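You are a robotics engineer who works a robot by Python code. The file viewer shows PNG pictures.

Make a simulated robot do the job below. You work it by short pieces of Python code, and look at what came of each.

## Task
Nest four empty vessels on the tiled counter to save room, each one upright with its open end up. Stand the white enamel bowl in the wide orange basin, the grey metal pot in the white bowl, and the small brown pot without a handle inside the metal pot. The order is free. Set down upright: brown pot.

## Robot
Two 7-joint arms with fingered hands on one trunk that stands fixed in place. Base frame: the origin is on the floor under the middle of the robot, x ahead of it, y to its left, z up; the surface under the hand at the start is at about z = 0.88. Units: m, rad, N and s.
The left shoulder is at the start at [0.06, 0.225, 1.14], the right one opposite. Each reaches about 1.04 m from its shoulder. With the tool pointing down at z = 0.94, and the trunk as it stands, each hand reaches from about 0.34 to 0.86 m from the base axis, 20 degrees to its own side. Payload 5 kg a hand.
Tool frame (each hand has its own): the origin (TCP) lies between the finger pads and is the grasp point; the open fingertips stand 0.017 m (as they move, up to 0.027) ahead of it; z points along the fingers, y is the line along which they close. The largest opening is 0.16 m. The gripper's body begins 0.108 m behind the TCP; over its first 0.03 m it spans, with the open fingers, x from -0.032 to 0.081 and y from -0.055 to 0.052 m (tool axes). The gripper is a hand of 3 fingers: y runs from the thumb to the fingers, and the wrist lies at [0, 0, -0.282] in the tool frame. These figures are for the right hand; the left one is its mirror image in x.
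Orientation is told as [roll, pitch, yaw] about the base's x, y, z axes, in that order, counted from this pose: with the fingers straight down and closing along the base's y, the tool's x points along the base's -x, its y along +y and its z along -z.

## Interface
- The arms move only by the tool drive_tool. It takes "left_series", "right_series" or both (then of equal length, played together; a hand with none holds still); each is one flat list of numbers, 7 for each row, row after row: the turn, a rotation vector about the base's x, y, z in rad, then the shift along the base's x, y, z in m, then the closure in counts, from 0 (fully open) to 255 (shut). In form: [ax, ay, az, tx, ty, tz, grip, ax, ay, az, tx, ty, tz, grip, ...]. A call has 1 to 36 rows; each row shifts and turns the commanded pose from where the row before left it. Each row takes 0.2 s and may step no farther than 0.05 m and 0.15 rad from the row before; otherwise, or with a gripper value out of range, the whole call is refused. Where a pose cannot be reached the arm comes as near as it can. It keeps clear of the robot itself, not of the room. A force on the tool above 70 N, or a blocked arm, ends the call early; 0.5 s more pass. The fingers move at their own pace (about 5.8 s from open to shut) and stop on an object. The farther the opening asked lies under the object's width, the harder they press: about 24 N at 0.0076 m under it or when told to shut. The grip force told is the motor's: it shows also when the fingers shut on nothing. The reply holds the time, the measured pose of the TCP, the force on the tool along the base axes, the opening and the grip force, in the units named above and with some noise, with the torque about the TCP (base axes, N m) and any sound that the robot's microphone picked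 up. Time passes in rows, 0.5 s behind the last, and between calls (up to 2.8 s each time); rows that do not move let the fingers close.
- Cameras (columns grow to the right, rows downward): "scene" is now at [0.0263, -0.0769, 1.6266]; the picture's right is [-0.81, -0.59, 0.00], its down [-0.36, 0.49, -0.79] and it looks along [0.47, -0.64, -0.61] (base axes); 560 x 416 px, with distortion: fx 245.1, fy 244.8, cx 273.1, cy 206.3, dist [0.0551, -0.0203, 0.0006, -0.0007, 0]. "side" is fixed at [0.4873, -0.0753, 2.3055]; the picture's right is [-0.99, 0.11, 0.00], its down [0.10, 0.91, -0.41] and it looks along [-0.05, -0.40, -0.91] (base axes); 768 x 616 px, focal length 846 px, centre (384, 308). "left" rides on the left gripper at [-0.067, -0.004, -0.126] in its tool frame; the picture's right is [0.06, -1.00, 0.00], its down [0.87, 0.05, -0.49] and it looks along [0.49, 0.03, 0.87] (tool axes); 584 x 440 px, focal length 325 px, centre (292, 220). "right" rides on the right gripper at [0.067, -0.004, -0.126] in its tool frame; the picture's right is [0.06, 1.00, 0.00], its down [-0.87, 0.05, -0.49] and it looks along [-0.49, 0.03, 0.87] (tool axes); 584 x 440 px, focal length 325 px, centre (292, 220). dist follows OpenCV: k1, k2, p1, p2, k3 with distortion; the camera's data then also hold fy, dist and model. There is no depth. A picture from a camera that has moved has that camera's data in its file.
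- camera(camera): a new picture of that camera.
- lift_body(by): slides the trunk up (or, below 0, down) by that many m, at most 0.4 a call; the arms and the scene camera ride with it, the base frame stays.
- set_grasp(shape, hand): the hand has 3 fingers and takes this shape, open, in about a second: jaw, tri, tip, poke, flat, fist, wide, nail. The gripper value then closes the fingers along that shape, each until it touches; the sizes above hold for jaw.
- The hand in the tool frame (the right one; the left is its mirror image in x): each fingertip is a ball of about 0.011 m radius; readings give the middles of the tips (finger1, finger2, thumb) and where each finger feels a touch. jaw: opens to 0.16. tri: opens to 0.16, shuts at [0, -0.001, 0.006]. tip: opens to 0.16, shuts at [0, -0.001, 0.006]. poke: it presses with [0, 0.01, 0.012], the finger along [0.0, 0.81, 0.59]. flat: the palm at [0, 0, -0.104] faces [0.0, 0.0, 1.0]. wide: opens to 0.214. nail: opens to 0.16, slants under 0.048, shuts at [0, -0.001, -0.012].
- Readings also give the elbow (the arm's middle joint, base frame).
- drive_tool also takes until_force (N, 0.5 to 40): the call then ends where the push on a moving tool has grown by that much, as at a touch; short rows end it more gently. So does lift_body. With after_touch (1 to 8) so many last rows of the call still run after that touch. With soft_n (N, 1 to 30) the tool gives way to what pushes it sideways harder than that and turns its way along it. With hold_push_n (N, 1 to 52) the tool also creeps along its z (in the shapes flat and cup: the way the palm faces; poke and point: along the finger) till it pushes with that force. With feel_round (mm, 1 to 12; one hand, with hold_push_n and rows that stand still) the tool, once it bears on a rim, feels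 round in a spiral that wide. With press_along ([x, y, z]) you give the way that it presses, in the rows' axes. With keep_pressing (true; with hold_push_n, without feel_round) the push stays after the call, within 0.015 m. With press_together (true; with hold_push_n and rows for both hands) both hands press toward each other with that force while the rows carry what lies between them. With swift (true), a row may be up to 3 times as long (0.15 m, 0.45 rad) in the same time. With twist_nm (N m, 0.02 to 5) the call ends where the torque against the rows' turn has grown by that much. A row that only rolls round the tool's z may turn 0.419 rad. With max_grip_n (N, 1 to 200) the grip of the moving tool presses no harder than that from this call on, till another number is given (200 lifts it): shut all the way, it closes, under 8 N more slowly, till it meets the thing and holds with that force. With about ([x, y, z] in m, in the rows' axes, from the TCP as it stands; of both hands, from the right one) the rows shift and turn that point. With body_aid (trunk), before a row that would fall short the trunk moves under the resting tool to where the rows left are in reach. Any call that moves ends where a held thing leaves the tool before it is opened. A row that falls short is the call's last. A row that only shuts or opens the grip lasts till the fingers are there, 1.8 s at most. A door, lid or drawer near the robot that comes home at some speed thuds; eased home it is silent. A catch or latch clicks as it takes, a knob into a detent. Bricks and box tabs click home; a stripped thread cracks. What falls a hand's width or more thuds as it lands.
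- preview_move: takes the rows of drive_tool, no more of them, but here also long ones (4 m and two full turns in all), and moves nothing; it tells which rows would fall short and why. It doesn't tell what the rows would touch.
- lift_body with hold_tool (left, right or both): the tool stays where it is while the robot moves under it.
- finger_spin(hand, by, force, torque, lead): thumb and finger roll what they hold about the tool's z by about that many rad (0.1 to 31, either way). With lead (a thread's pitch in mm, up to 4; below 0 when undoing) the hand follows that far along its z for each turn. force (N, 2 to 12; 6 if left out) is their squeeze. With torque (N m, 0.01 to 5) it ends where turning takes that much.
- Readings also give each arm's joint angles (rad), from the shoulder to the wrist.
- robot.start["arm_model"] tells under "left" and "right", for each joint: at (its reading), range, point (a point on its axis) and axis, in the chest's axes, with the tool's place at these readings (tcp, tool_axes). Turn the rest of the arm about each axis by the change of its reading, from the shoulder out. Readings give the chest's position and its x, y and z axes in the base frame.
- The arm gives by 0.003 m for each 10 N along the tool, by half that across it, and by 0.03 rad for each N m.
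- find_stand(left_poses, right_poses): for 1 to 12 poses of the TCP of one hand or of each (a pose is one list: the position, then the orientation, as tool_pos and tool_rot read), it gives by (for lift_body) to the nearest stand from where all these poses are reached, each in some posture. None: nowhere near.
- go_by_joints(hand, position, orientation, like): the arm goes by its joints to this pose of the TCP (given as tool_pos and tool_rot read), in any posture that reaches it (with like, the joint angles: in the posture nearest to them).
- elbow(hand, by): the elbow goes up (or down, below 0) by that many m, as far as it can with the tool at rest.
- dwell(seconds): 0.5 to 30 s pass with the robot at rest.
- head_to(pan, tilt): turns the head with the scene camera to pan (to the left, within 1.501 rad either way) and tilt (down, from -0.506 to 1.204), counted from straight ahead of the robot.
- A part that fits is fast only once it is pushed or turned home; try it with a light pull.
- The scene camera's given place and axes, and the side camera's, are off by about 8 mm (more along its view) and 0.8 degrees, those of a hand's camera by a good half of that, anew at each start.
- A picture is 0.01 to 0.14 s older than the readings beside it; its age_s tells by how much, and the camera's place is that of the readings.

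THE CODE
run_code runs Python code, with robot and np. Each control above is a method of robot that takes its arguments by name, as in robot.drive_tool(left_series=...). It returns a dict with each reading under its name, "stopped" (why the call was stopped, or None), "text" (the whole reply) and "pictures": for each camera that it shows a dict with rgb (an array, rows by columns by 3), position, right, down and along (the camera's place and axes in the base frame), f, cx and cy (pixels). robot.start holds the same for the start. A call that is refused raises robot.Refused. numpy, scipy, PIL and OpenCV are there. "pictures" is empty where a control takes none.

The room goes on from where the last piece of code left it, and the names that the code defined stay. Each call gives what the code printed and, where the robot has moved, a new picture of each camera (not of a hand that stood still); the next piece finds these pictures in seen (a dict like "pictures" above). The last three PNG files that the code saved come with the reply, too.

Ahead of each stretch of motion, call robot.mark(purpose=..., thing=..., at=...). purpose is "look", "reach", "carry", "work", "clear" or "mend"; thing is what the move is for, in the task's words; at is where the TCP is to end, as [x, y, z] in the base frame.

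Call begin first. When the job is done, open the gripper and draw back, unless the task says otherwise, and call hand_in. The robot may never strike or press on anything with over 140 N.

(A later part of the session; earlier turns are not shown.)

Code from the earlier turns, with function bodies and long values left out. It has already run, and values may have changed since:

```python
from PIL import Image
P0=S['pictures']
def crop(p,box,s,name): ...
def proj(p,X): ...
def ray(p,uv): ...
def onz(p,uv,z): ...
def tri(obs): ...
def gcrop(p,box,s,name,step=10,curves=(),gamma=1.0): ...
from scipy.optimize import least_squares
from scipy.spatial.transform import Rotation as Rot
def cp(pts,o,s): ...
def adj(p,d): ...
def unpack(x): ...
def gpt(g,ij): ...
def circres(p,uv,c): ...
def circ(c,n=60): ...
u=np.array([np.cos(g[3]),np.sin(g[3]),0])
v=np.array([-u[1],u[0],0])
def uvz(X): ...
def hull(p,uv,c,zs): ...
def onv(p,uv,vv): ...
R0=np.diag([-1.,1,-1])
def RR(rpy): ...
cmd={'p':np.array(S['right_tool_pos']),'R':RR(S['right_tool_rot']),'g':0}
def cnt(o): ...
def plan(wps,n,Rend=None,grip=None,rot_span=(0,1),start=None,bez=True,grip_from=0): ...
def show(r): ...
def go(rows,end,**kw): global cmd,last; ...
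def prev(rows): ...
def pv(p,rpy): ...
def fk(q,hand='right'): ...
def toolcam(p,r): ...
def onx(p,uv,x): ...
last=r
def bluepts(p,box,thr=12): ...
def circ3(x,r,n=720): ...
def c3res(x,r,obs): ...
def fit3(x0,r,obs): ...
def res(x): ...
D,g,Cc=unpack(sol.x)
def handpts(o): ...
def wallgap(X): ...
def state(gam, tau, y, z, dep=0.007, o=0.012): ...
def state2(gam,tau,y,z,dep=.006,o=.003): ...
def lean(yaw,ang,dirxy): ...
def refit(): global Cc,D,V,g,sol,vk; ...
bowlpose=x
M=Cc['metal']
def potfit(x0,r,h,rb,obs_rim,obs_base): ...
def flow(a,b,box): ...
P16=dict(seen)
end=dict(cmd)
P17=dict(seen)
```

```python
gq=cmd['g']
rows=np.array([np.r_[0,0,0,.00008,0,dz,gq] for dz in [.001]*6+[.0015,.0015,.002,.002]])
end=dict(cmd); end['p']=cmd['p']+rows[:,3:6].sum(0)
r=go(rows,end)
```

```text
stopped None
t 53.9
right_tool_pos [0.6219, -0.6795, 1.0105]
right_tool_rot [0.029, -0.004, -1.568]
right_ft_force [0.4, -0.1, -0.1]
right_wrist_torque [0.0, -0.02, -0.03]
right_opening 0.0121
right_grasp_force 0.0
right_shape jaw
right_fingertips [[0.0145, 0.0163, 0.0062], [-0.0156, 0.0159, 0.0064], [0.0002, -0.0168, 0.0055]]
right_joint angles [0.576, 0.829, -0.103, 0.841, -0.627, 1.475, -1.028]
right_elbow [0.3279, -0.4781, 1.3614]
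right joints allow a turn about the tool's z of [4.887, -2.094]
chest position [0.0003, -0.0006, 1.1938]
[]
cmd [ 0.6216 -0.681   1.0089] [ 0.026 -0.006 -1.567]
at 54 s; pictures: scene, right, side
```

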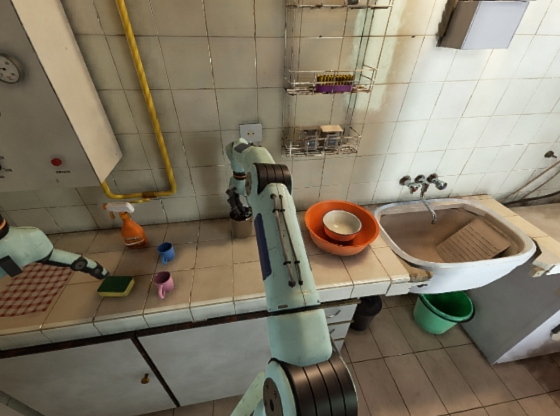

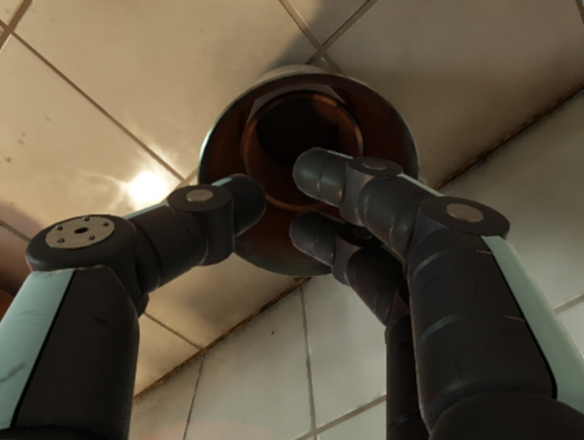

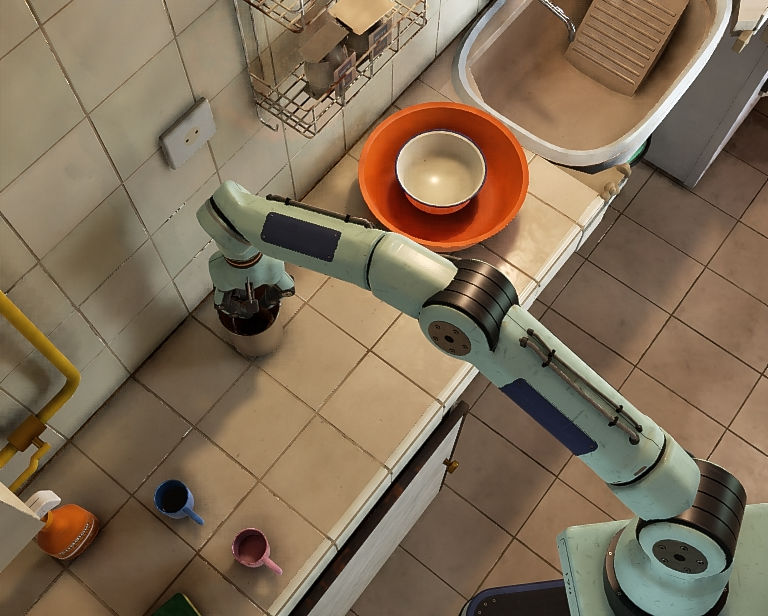

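```python
P18=dict(seen); r18=last
gcrop(adj(P18['right'],D['right']),(170,60,490,340),3.6,'a.png',gamma=.55,curves=[circ(M,24)])
gcrop(adj(P18['side'],D['side']),(190,240,310,365),8,'c.png',gamma=.7,curves=[circ(M,24),circ(Cc['metalbase'],24)])
```

```text
at 54 s; pictures: a.png, c.png
```

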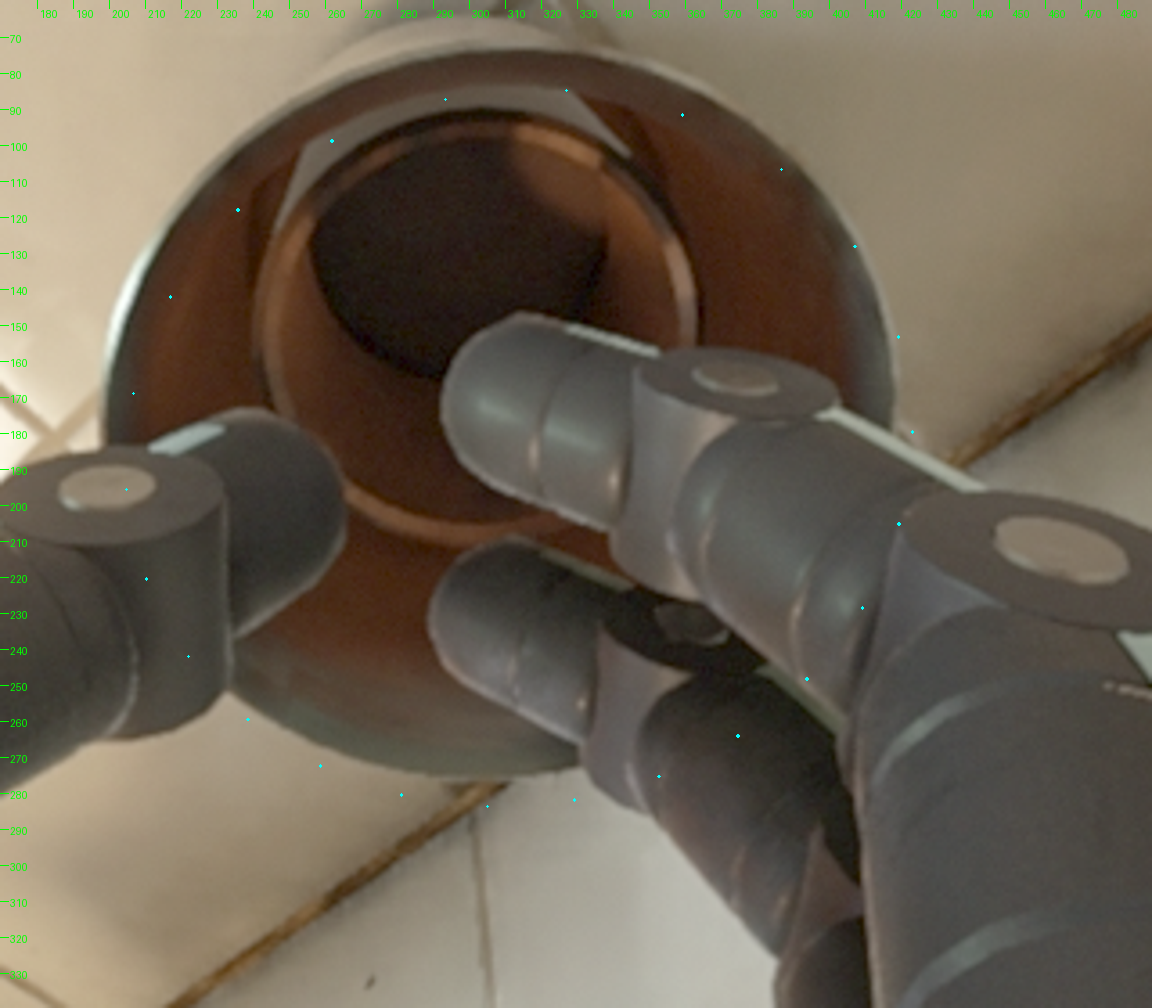

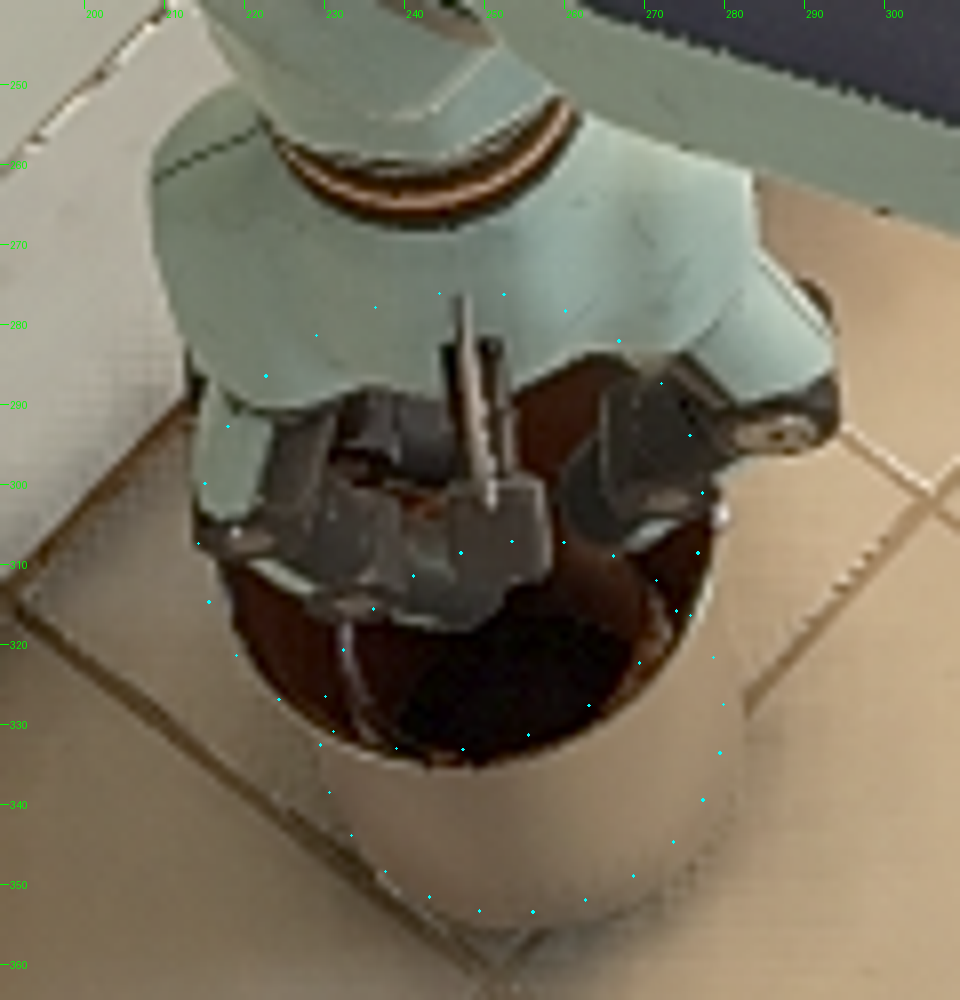

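```python
p=adj(P18['right'],D['right'])
mr=cp([(520,40),(640,58),(750,115),(840,210),(890,330),(895,410),(570,768),(460,777),(340,750),(240,695),(103,420),(115,310),(175,205),(280,110),(400,55)],(170,60),3.6)
br=cp([(490,107),(590,130),(665,195),(702,310),(450,544),(360,515),(254,330),(275,235),(340,155),(410,118)],(170,60),3.6)
xm,c=fit3([.634,-.677,.997,0,0],M[3],[(p,mr,1)]); print(xm,np.degrees(xm[3:]),c)
xb,c=fit3([.634,-.677,.965,0,0],.035,[(p,br,1)]); print(xb,np.degrees(xb[3:]),c)
Rm_=lean(-90,12,[-.1,1])
Gm=np.r_[xm[:2],.961]-Rm_.apply([0,0,-.0055])*[1,1,0]+[-.001,0,0]
pre=np.r_[Gm[:2],1.026]
rowsA,endA,P=plan([cmd['p']+[0,0,.02],pre+[0,0,.004],pre],20,Rm_,cnt(.126),rot_span=(.15,1),grip_from=2)
print(P[:6])
rowsB,endB,P=plan([Gm],7,start=endA)
prev(np.vstack([rowsA,rowsB]))
print(pv([.263,-.94,1.08],Rm_.as_euler('xyz')),pv([.263,-.94,.965],Rm_.as_euler('xyz')))
print(uvz(Gm+Rm_.apply(np.array([[-.027,.095,-.02],[-.027,.09,-.055],[-.035,.055,-.15]])@R0.T)))
```

```text
[ 0.6353 -0.6768  0.9957 -0.0007 -0.0101] [-0.0419 -0.5796] 1.2962844001244112
[ 0.6339 -0.67    0.9643 -0.012   0.0198] [-0.686   1.1324] 0.5698287790944221
[[ 0.6216 -0.681   1.0089]
 [ 0.6216 -0.681   1.0094]
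 [ 0.6216 -0.681   1.0102]
 [ 0.6217 -0.681   1.0112]
 [ 0.6217 -0.6809  1.0124]
 [ 0.6219 -0.6809  1.0139]]
every row is in reach
right fingertips at the last pose, as now bent (base frame): [[0.65, -0.661, 0.953], [0.649, -0.691, 0.959], [0.616, -0.676, 0.956]]
every row is in reach every row is in reach
[[-0.0029  0.2612  0.9881]
 [-0.004   0.2521  1.0222]
 [ 0.0138  0.2176  1.1161]]
at 54 s; pictures: scene, side
```

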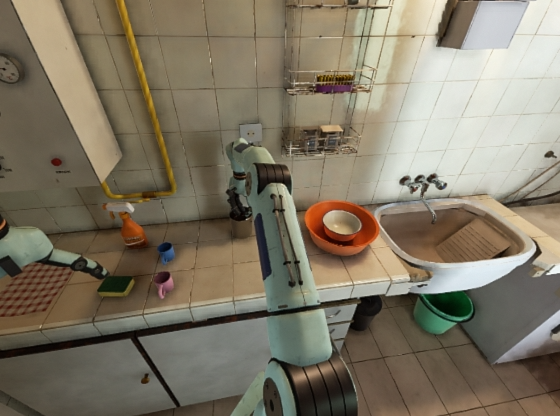

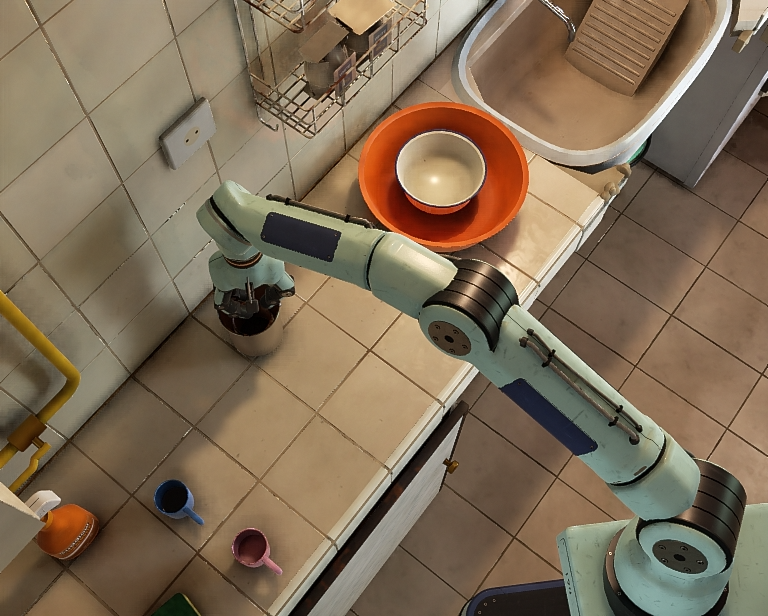

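```python
robot.mark(purpose='reach',thing='grey metal pot',at=[float(x) for x in Gm])
go_=cnt(.126)
r0=np.array([np.r_[0,0,0,.001,0,dz,go_] for dz in(.005,.005,.003)])
mid=dict(cmd); mid['p']=cmd['p']+r0[:,3:6].sum(0); mid['g']=go_
pre=np.r_[Gm[:2],1.024]
rowsA,endA,P=plan([pre+[-.005,0,.006],pre],16,Rm_,go_,start=mid)
r=go(np.vstack([r0,rowsA]),endA)
assert not r['stopped'] and r['right_opening']>.114
rowsB,endB,P=plan([Gm],8)
r=go(rowsB,endB)
assert not r['stopped'] and np.linalg.norm(r['right_ft_force'])<4
end=dict(cmd); end['g']=255
r=go(np.array([np.r_[np.zeros(6),255]]*3),end)
```

```text
stopped None
t 58.1
right_tool_pos [0.6335, -0.6751, 1.0248]
right_tool_rot [0.022, -0.205, -1.574]
right_ft_force [0.1, -1.8, -0.3]
right_wrist_torque [0.02, -0.02, 0.01]
right_opening 0.1244
right_grasp_force 0.1
right_shape jaw
right_fingertips [[0.0154, 0.0738, 0.0066], [-0.015, 0.074, 0.0072], [0.0005, -0.0753, 0.005]]
right_joint angles [0.438, 0.761, -0.188, 1.016, -0.723, 1.269, -0.78]
right_elbow [0.3311, -0.4449, 1.3979]
right joints allow a turn about the tool's z of [4.712, -2.269]
chest position [0.0003, -0.0008, 1.1938]
[]
cmd [ 0.6342 -0.6757  1.024 ] [ 0.0211 -0.2084 -1.573 ]
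stopped None
t 60.1
right_tool_pos [0.6337, -0.6733, 0.962]
right_tool_rot [0.022, -0.205, -1.574]
right_ft_force [-0.5, 0.3, 0.5]
right_wrist_torque [0.02, 0.01, 0.06]
right_opening 0.1244
right_grasp_force 0.1
right_shape jaw
right_fingertips [[0.0154, 0.0738, 0.0066], [-0.015, 0.074, 0.0072], [0.0005, -0.0753, 0.005]]
right_joint angles [0.468, 0.826, -0.183, 1.059, -0.693, 1.133, -0.707]
right_elbow [0.3447, -0.4507, 1.3728]
right joints allow a turn about the tool's z of [4.712, -2.443]
chest position [0.0004, -0.0006, 1.1938]
[]
cmd [ 0.6342 -0.6757  0.961 ] [ 0.0211 -0.2084 -1.573 ]
stopped None
t 62.9
right_tool_pos [0.6341, -0.6731, 0.962]
right_tool_rot [0.02, -0.205, -1.576]
right_ft_force [1.3, 0.2, 0.0]
right_mean force [0.31, -0.07, 0.05]
right_wrist_torque [0.0, 0.03, -0.01]
right_opening 0.0867
right_grasp_force 24.1
right_shape jaw
right_fingertips [[0.0149, 0.053, 0.0062], [-0.0143, 0.0545, 0.0062], [-0.0003, -0.0549, 0.0048]]
right_touch [[0.014, 0.0457, 0.0061], [-0.0128, 0.0471, 0.0065], [-0.0008, -0.0471, 0.0055]]
right_joint angles [0.468, 0.826, -0.182, 1.059, -0.693, 1.134, -0.707]
right_elbow [0.342, -0.4518, 1.372]
right joints allow a turn about the tool's z of [4.712, -2.443]
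chest position [0.0004, -0.0006, 1.1938]
[]
cmd [ 0.6342 -0.6757  0.961 ] [ 0.0211 -0.2084 -1.573 ]
at 63 s; pictures: scene, right, side
```

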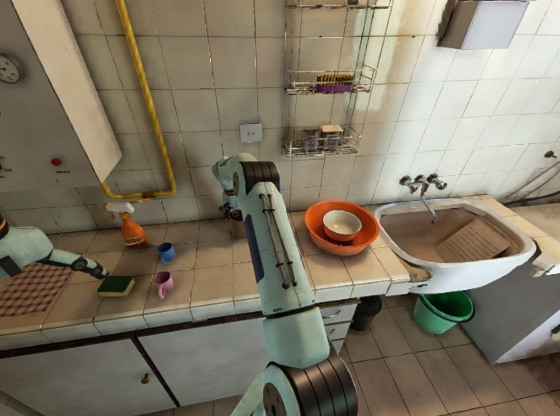

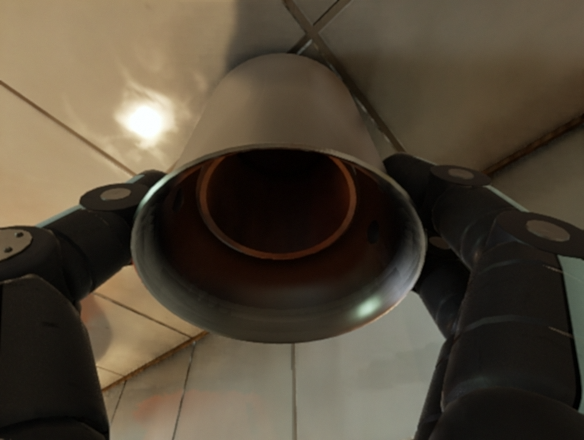

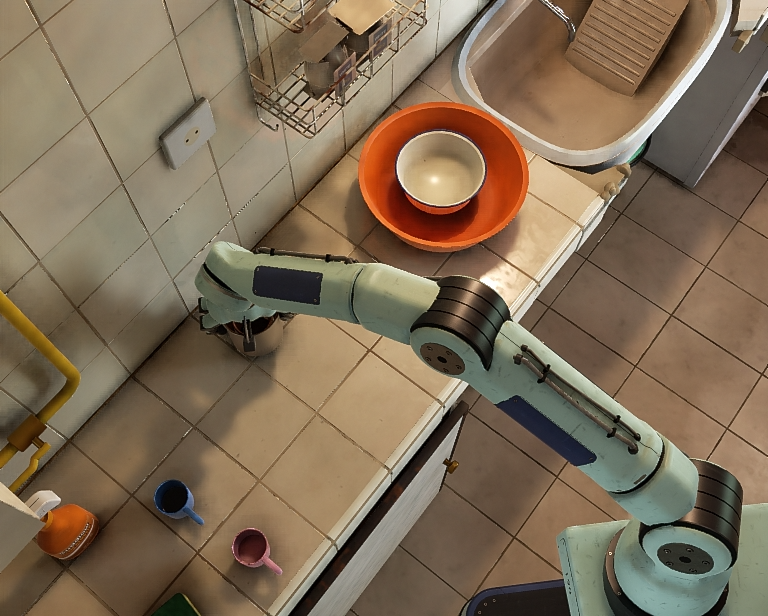

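```python
P19=dict(seen); r19=last
robot.mark(purpose='carry',thing='grey metal pot',at=[float(bowlpose[0]),float(bowlpose[1]),.968])
rows,end,P=plan([cmd['p']+[0,0,.015],cmd['p']+[-.003,.002,.025]],5)
r=go(rows,end)
```

```text
stopped None
t 64.4
right_tool_pos [0.63, -0.6727, 0.9875]
right_tool_rot [0.02, -0.205, -1.576]
right_ft_force [0.2, 0.6, -6.0]
right_wrist_torque [-0.03, 0.01, 0.0]
right_opening 0.0868
right_grasp_force 23.9
right_shape jaw
right_fingertips [[0.0155, 0.0531, 0.0069], [-0.0143, 0.0545, 0.0062], [-0.0003, -0.0549, 0.0048]]
right_touch [[0.015, 0.0459, 0.006], [-0.0131, 0.0473, 0.0057], [-0.002, -0.047, 0.0045]]
right_joint angles [0.452, 0.785, -0.188, 1.073, -0.702, 1.169, -0.724]
right_elbow [0.3358, -0.4457, 1.3878]
right joints allow a turn about the tool's z of [4.712, -2.443]
chest position [0.0007, -0.001, 1.1938]
[]
cmd [ 0.6312 -0.6737  0.986 ] [ 0.0211 -0.2084 -1.573 ]
at 64 s; pictures: scene, right, side
```

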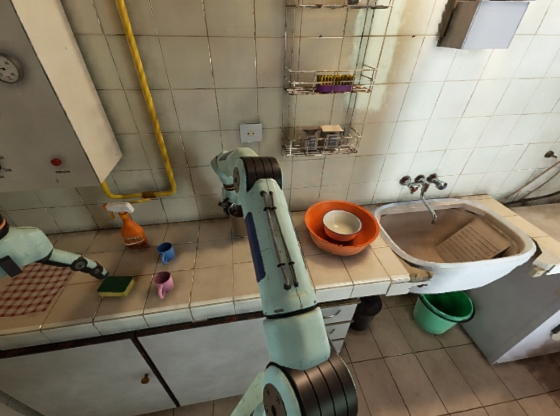

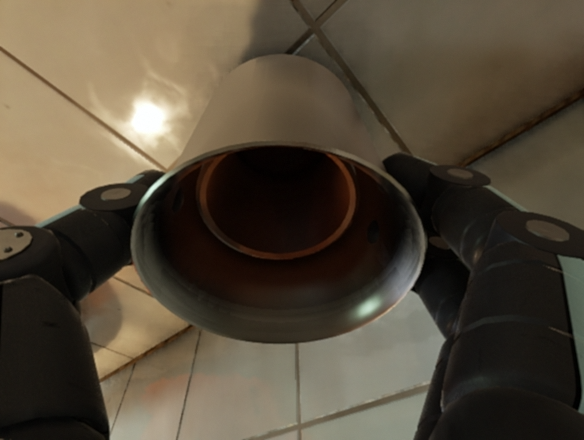

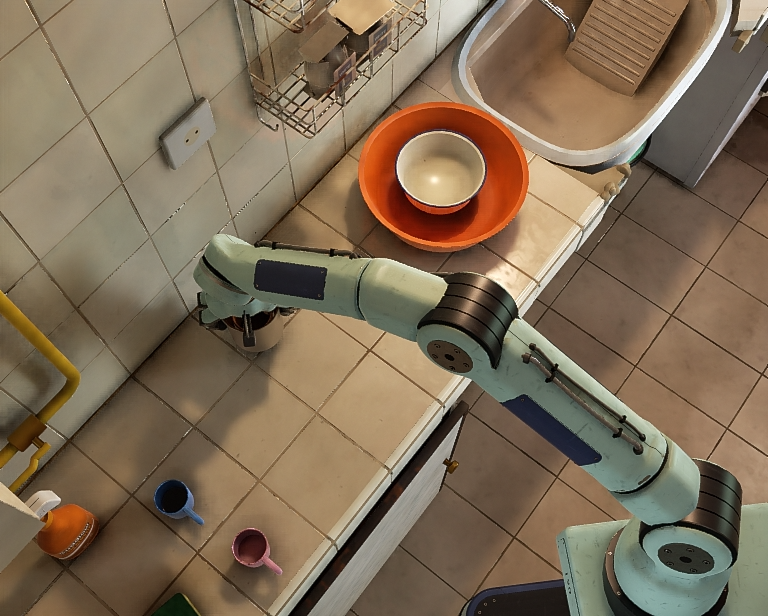

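```python
P20=dict(seen); r20=last
gcrop(P19['right'],(110,35,450,360),3.2,'a.png',gamma=.6,step=20)
gcrop(P20['right'],(110,35,450,360),3.2,'b.png',gamma=.6,step=20)
```

```text
at 64 s; pictures: a.png, b.png
```

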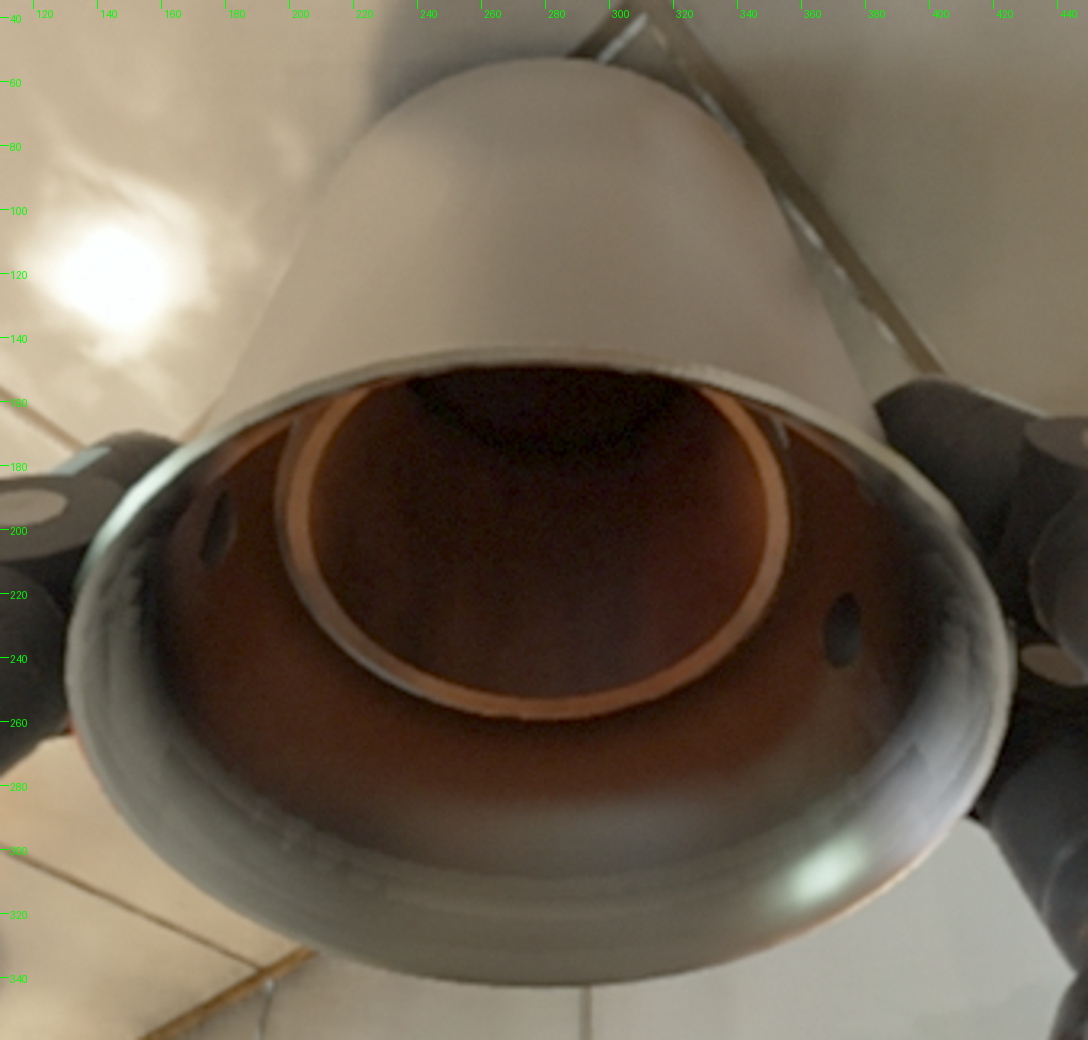

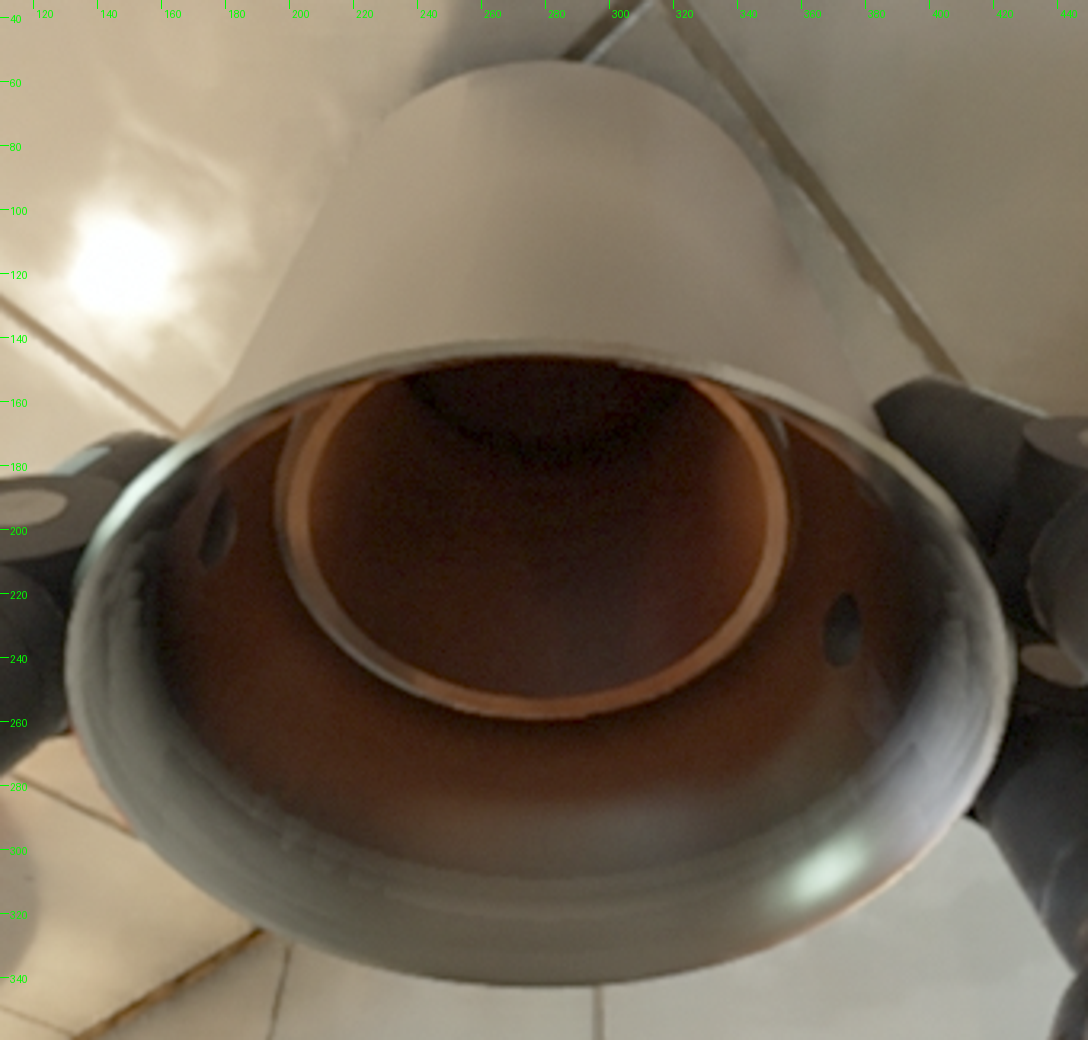

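```python
p=adj(P20['right'],D['right'])
mr=cp([(530,338),(700,358),(850,418),(960,515),(1018,670),(975,810),(860,910),(720,966),(550,987),(380,968),(240,910),(120,800),(65,660),(100,525),(210,425),(360,362)],(110,35),3.2)
mb=cp([(545,60),(470,72),(405,103),(620,72),(690,108)],(110,35),3.2)
x20,c=potfit([.63,-.675,1.02,0,0],M[3],.114,.046,[(p,mr,1)],[(p,mb,.5)]); print(x20,np.degrees(x20[3:]),c)
n=Rot.from_rotvec([x20[3],x20[4],0]).apply([0,0,1])
fix=Rot.from_rotvec([-x20[3],-x20[4],0])
off=fix.apply(x20[:3]-n*.117-r20['right_tool_pos']); print('base offset',off)
assert np.abs(x20[3:]).max()<.06
tgt=np.r_[bowlpose[:2]-off[:2],1.02]
def W(a,b,z): return np.r_[(g[:3]+a*u+b*v)[:2],z]
p0=cmd['p']
rows,end,P=plan([W(.06,.07,1.09),W(.25,.0,1.10),np.r_[tgt[:2],1.11]-.03*v,np.r_[tgt[:2],1.10],tgt],26,fix*cmd['R'])
U=uvz(P); db=np.linalg.norm(P[:,:2]+off[:2]-bowlpose[:2],axis=1); dB=np.linalg.norm(P[:,:2]+off[:2]-Cc['basin'][:2],axis=1)
print(np.c_[U,db,dB,P[:,2]+off[2]])
assert U[U[:,0]>.15,1].max()<.115
assert (P[(db>.022)&(db<.145),2]+off[2]).min()>.958+.015 and (P[(dB>.09)&(dB<.22),2]+off[2]).min()>.975+.015
t=robot.preview_move(right_series=[float(x) for x in rows.ravel()])['text'];print(t)
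assert t.startswith('every')
r=go(rows,end)
```

```text
[ 0.6325 -0.6731  1.0207 -0.0046 -0.0037] [-0.2613 -0.2144] 9.565504630114416
base offset [ 0.0026 -0.0005 -0.0838]
[[0.0488 0.1751 0.986  0.4561 0.4443 0.9022]
 [0.0495 0.1698 0.9912 0.4545 0.4426 0.9074]
 [0.0514 0.162  0.9987 0.4516 0.4394 0.9149]
 [0.055  0.1518 1.008  0.4467 0.4342 0.9242]
 [0.0614 0.1398 1.0186 0.4392 0.4264 0.9348]
 [0.0712 0.1267 1.0297 0.4284 0.4152 0.9459]
 [0.0851 0.1132 1.0408 0.4139 0.4004 0.957 ]
 [0.1029 0.1003 1.0511 0.396  0.382  0.9673]
 [0.1242 0.0886 1.0604 0.3748 0.3605 0.9766]
 [0.1486 0.0785 1.0686 0.351  0.3363 0.9848]
 [0.1752 0.0703 1.0755 0.325  0.31   0.9917]
 [0.2036 0.064  1.0813 0.2975 0.2822 0.9975]
 [0.2331 0.0595 1.0861 0.2689 0.2533 1.0023]
 [0.2633 0.0569 1.0899 0.2395 0.2237 1.0061]
 [0.2937 0.0559 1.0928 0.2099 0.1938 1.009 ]
 [0.3239 0.0566 1.0949 0.1804 0.164  1.0111]
 [0.3535 0.0587 1.0959 0.1513 0.1347 1.0121]
 [0.382  0.0621 1.096  0.123  0.1061 1.0122]
 [0.4092 0.0667 1.0949 0.0959 0.0787 1.0111]
 [0.4345 0.0725 1.0924 0.0703 0.0528 1.0086]
 [0.4574 0.0791 1.0878 0.0467 0.029  1.004 ]
 [0.4769 0.0864 1.08   0.0262 0.0082 0.9962]
 [0.4906 0.0934 1.0676 0.011  0.0074 0.9838]
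 [0.4968 0.098  1.0524 0.0034 0.0151 0.9686]
 [0.4985 0.1    1.0384 0.0008 0.0177 0.9546]
 [0.4988 0.1007 1.0274 0.0001 0.0183 0.9436]
 [0.4988 0.1008 1.02   0.     0.0184 0.9362]]
every row is in reach
right fingertips at the last pose, as now bent (base frame): [[0.314, -0.926, 1.011], [0.314, -0.955, 1.018], [0.205, -0.94, 1.015]]
stopped None
t 70.0
right_tool_pos [0.2615, -0.9395, 1.0188]
right_tool_rot [0.02, -0.201, -1.574]
right_ft_force [-0.3, -0.1, -5.5]
right_wrist_torque [-0.04, -0.01, 0.01]
right_opening 0.0867
right_grasp_force 24.0
right_shape jaw
right_fingertips [[0.0155, 0.0531, 0.0069], [-0.0143, 0.0545, 0.0062], [-0.0003, -0.0549, 0.0048]]
right_touch [[0.0146, 0.046, 0.0065], [-0.0133, 0.0471, 0.0056], [-0.0008, -0.0468, 0.0048]]
right_joint angles [1.124, 0.611, -0.236, 1.044, -0.304, 1.129, -1.592]
right_elbow [0.1663, -0.5576, 1.4014]
right joints allow a turn about the tool's z of [5.411, -1.571]
chest position [0.0004, -0.0012, 1.1938]
[]
cmd [ 0.2611 -0.9403  1.02  ] [ 0.0173 -0.2038 -1.5722]
at 70 s; pictures: scene, right, side
```

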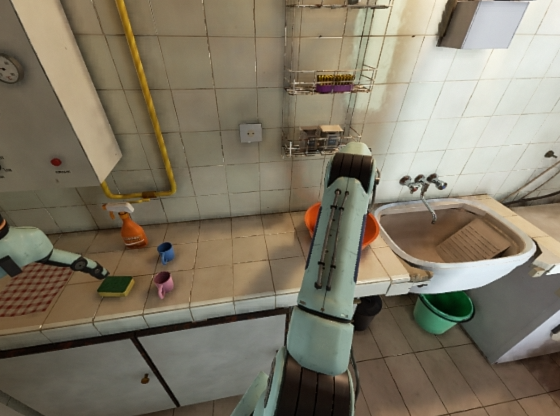

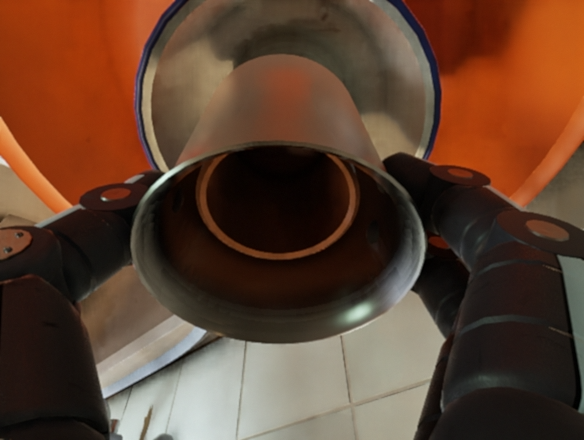

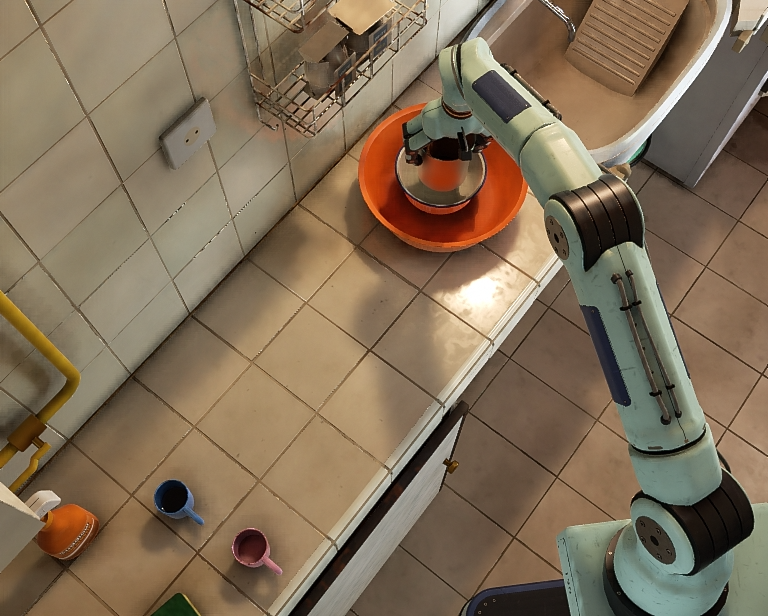

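```python
P21=dict(seen); r21=last
p=adj(P21['right'],D['right'])
a=bluepts(p,(120,0,450,175),8); print(len(a))
s=least_squares(lambda x:c3res(np.r_[x,0,0],Cc['bowl'][3],[(p,a,1)]),bowlpose[:3],loss='soft_l1',x_scale=.01); print(s.x,s.cost)
x21,c=potfit([.264,-.94,1.05,0,0],M[3],.114,.046,[(p,mr,1)],[(p,mb,.5)]); print(x21,np.degrees(x21[3:]),c)
n=Rot.from_rotvec([x21[3],x21[4],0]).apply([0,0,1]); dl=s.x[:2]-(x21[:3]-n*.117)[:2]; print('corr',dl)
assert np.abs(dl).max()<.005
rows=np.array([np.r_[0,0,0,dl/6,-.005,255]]*6+[np.r_[0,0,0,0,0,-dz,255] for dz in [.005,.004,.003]+[.002]*8])
end=dict(cmd); end['p']=cmd['p']+rows[:,3:6].sum(0)
r=go(rows,end,until_force=6)
```

```text
1273
[ 0.2654 -0.9385  0.9572] 24.50923145127808
[ 0.2624 -0.941   1.0539  0.0025 -0.0034] [ 0.1407 -0.193 ] 9.53677976898435
corr [0.0027 0.0023]
stopped stopped in row 17 (right hand): the force on the tool changed by as much as was asked; the commanded pose now lies on the row's line, as far along as the tool got
t 73.8
right_tool_pos [0.2626, -0.9372, 0.9695]
right_tool_rot [0.019, -0.199, -1.573]
right_ft_force [1.0, 1.0, -4.0]
right_wrist_torque [-0.01, -0.05, 0.04]
right_opening 0.0867
right_grasp_force 23.6
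right_shape jaw
right_fingertips [[0.0155, 0.0531, 0.0069], [-0.0143, 0.0545, 0.0062], [-0.0003, -0.0549, 0.0048]]
right_touch [[0.0144, 0.0463, 0.0061], [-0.0119, 0.0468, 0.0064], [-0.001, -0.0469, 0.0057]]
right_joint angles [1.134, 0.663, -0.223, 1.086, -0.267, 1.018, -1.552]
right_elbow [0.17, -0.5674, 1.3841]
right joints allow a turn about the tool's z of [5.236, -1.745]
chest position [0.0004, -0.001, 1.1938]
["stopped in row 17 (right hand): the force on the tool changed by as much as was asked; the commanded pose now lies on the row's line, as far along as the tool got"]
cmd [ 0.2626 -0.9372  0.9695] [ 0.019 -0.199 -1.573]
at 74 s; pictures: scene, right, side
```

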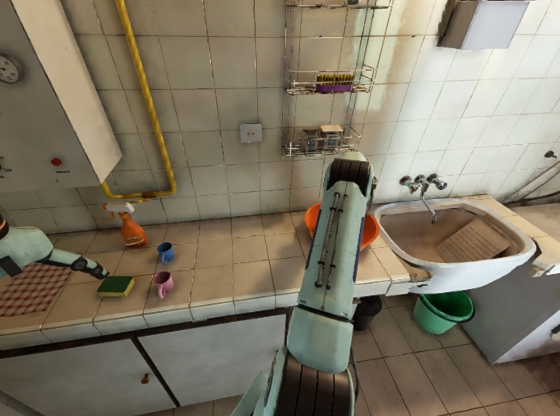

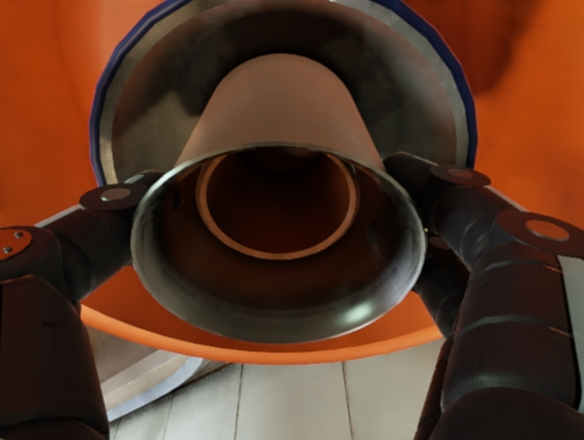

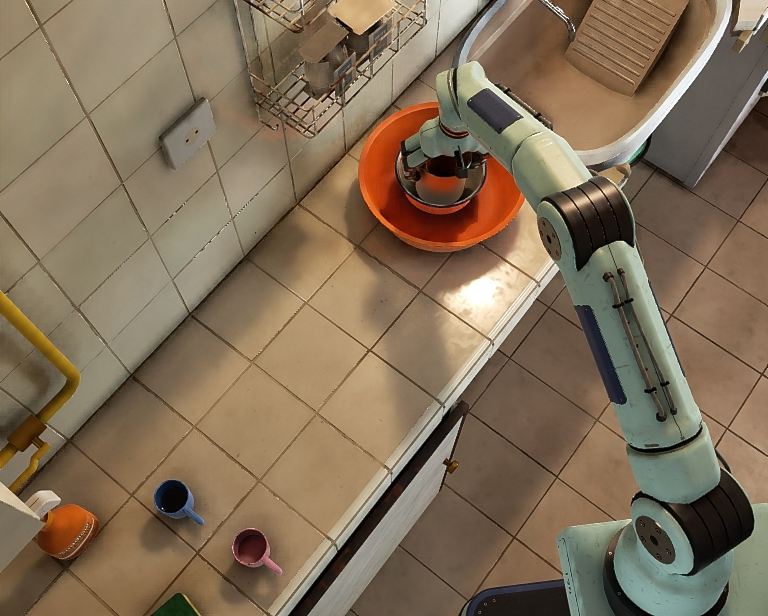

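```python
pe=W(.33,-.06,1.12)
robot.mark(purpose='clear',thing='grey metal pot',at=[float(x) for x in pe])
r0=np.array([np.r_[np.zeros(6),cnt(.106)]]+[np.r_[0,0,0,.0002,0,dz,0] for dz in(.004,.006,.008,.010,.013,.016)])
mid=dict(cmd); mid['p']=cmd['p']+r0[:,3:6].sum(0); mid['g']=0
s_=np.linspace(0,1,200)[:,None]; B=(1-s_)**2*mid['p']+2*s_*(1-s_)*(mid['p']+[0,0,.085])+s_**2*pe
L=np.r_[0,np.cumsum(np.linalg.norm(np.diff(B,axis=0),axis=1))]
w=np.array([18,22,26,29,31,31,30,28,24,19,13,6.]); e=np.r_[0,np.cumsum(w)]/w.sum()*L[-1]
P=np.stack([np.interp(e,L,B[:,k]) for k in range(3)],1)
rows=np.vstack([r0,np.c_[np.zeros((12,3)),np.diff(P,axis=0),np.zeros(12)]]); end=dict(mid); end['p']=P[-1]
t=robot.preview_move(right_series=[float(x) for x in rows.ravel()])['text'];print(t,P[:4])
assert t.startswith('every')
r=go(rows,end)
```

```text
every row is in reach
right fingertips at the last pose, as now bent (base frame): [[0.32, -0.694, 1.11], [0.32, -0.723, 1.117], [0.211, -0.708, 1.113]] [[ 0.2638 -0.9372  1.0265]
 [ 0.2638 -0.9346  1.0437]
 [ 0.2639 -0.9244  1.0623]
 [ 0.2641 -0.9056  1.079 ]]
stopped None
t 79.2
right_tool_pos [0.2675, -0.7052, 1.121]
right_tool_rot [0.019, -0.201, -1.573]
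right_ft_force [-0.2, -0.4, 0.4]
right_wrist_torque [-0.01, 0.0, -0.01]
right_opening 0.1598
right_grasp_force 0.0
right_shape jaw
right_fingertips [[0.0149, 0.0905, 0.0064], [-0.0142, 0.0905, 0.0054], [0.0001, -0.0925, 0.0052]]
right_joint angles [0.775, -0.003, -0.246, 1.873, -0.614, 0.949, -1.087]
right_elbow [0.0818, -0.3933, 1.5612]
right joints allow a turn about the tool's z of [4.014, -1.92]
chest position [0.0003, -0.0006, 1.1938]
[]
cmd [ 0.2662 -0.7073  1.12  ] [ 0.019 -0.199 -1.573]
at 79 s; pictures: scene, right, side
```

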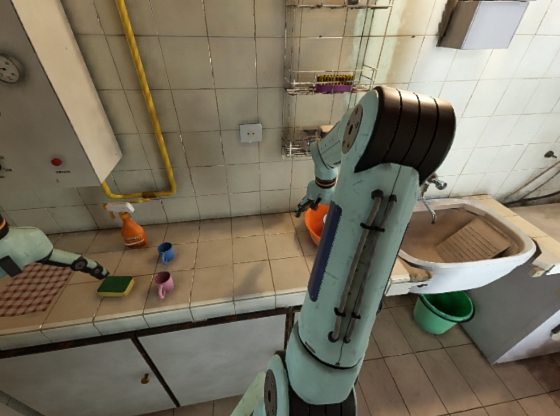

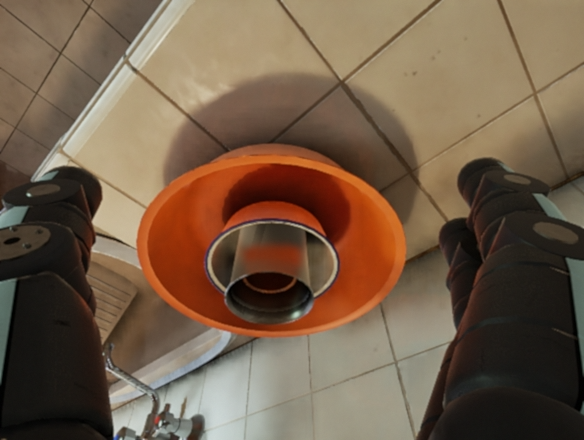

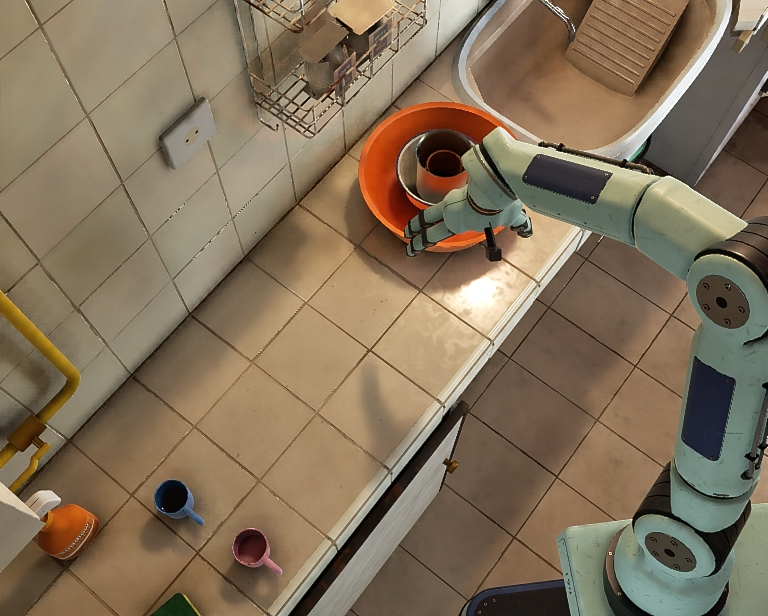

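```python
P22=dict(seen)
cM=np.r_[.2648,-.9382,.8857+.117,M[3]]
gcrop(adj(P22['side'],D['side']),(345,85,545,265),5.5,'a.png',gamma=.7,step=20,curves=[circ(cM,16),circ(np.r_[bowlpose[:3],.085],16),circ(Cc['basin'],16)])
gcrop(adj(P22['scene'],D['scene']),(290,180,400,270),9,'b.png',gamma=.8,curves=[circ(cM,16)])
Image.fromarray(np.hstack([P0['side']['rgb'],P22['side']['rgb']])).save('c.png')
```

```text
at 79 s; pictures: a.png, b.png, c.png
```

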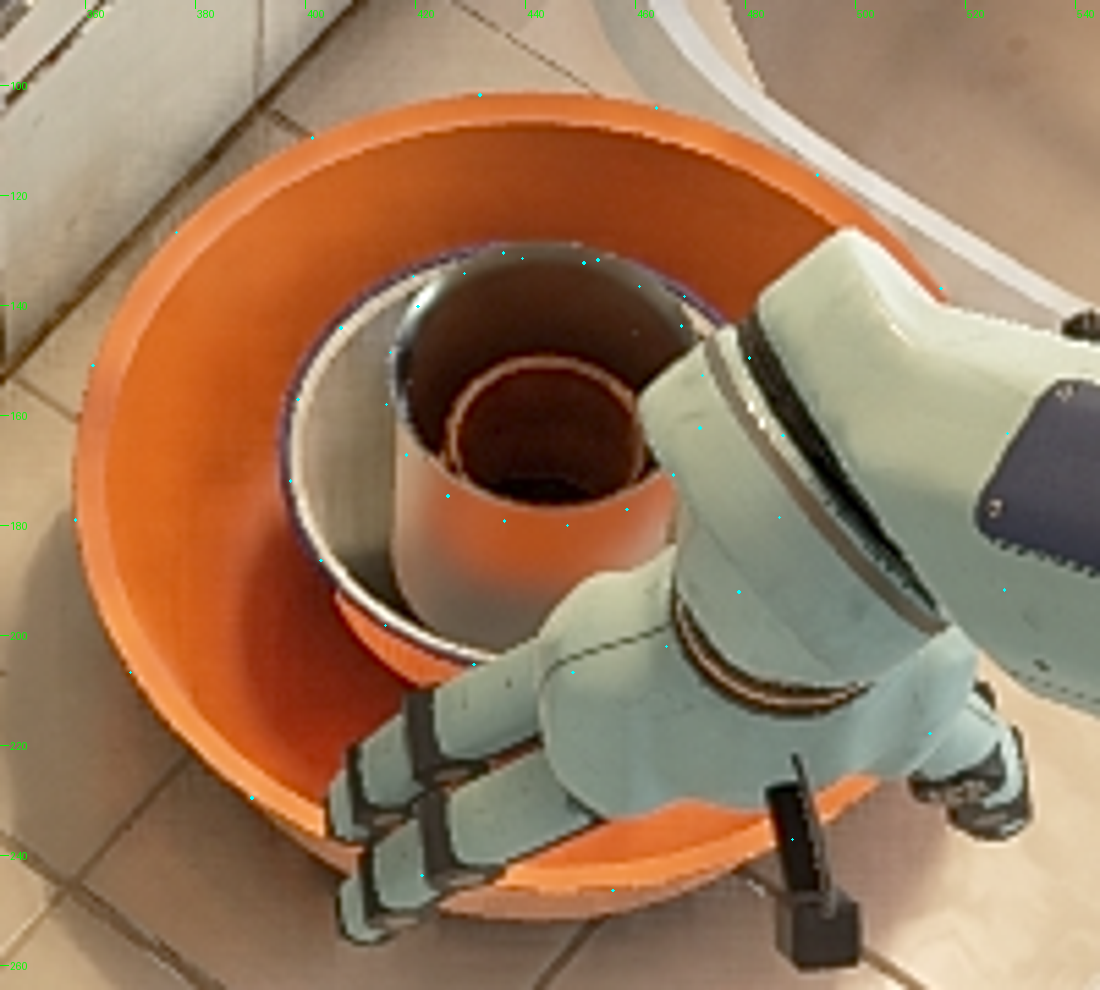

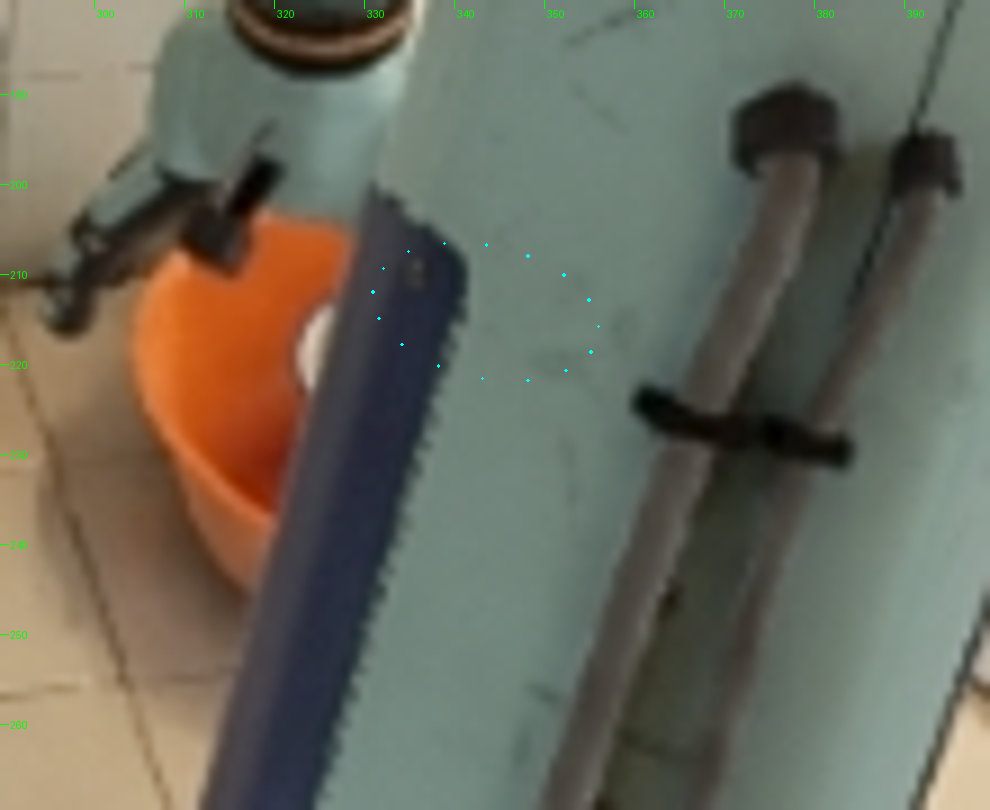

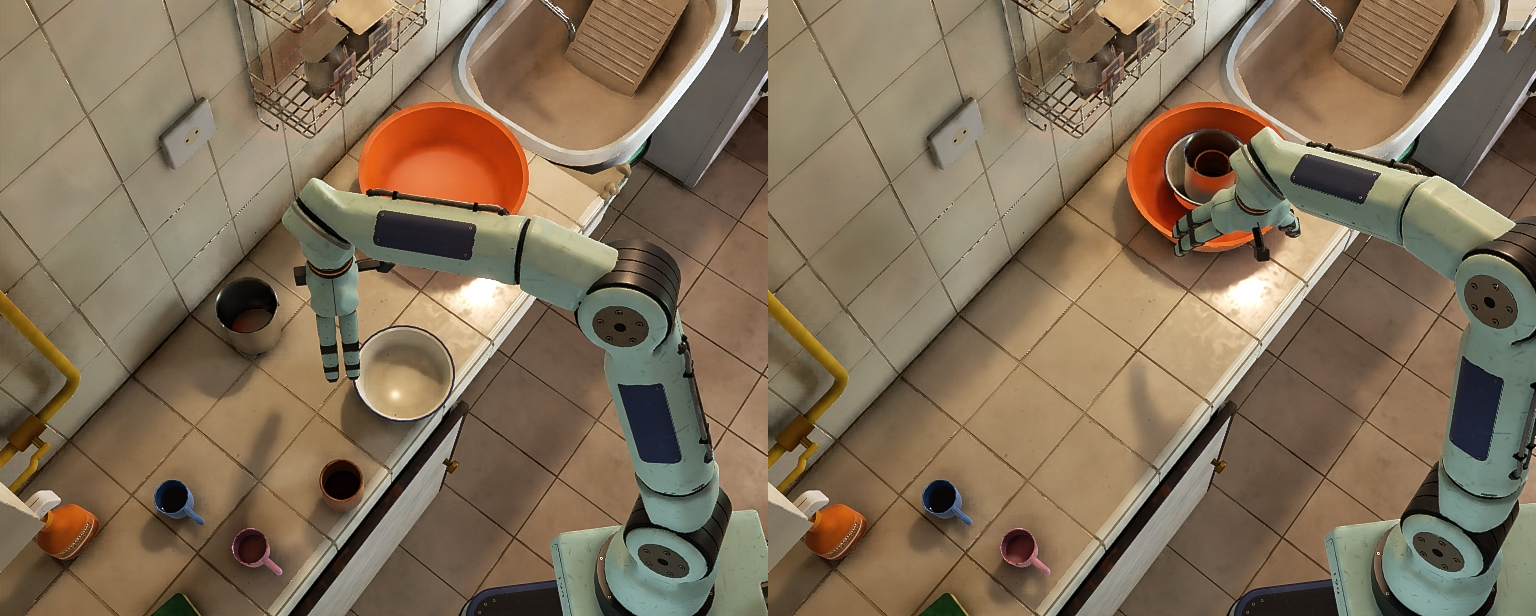

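Request:
hand_in()

```text
Handed in.
```

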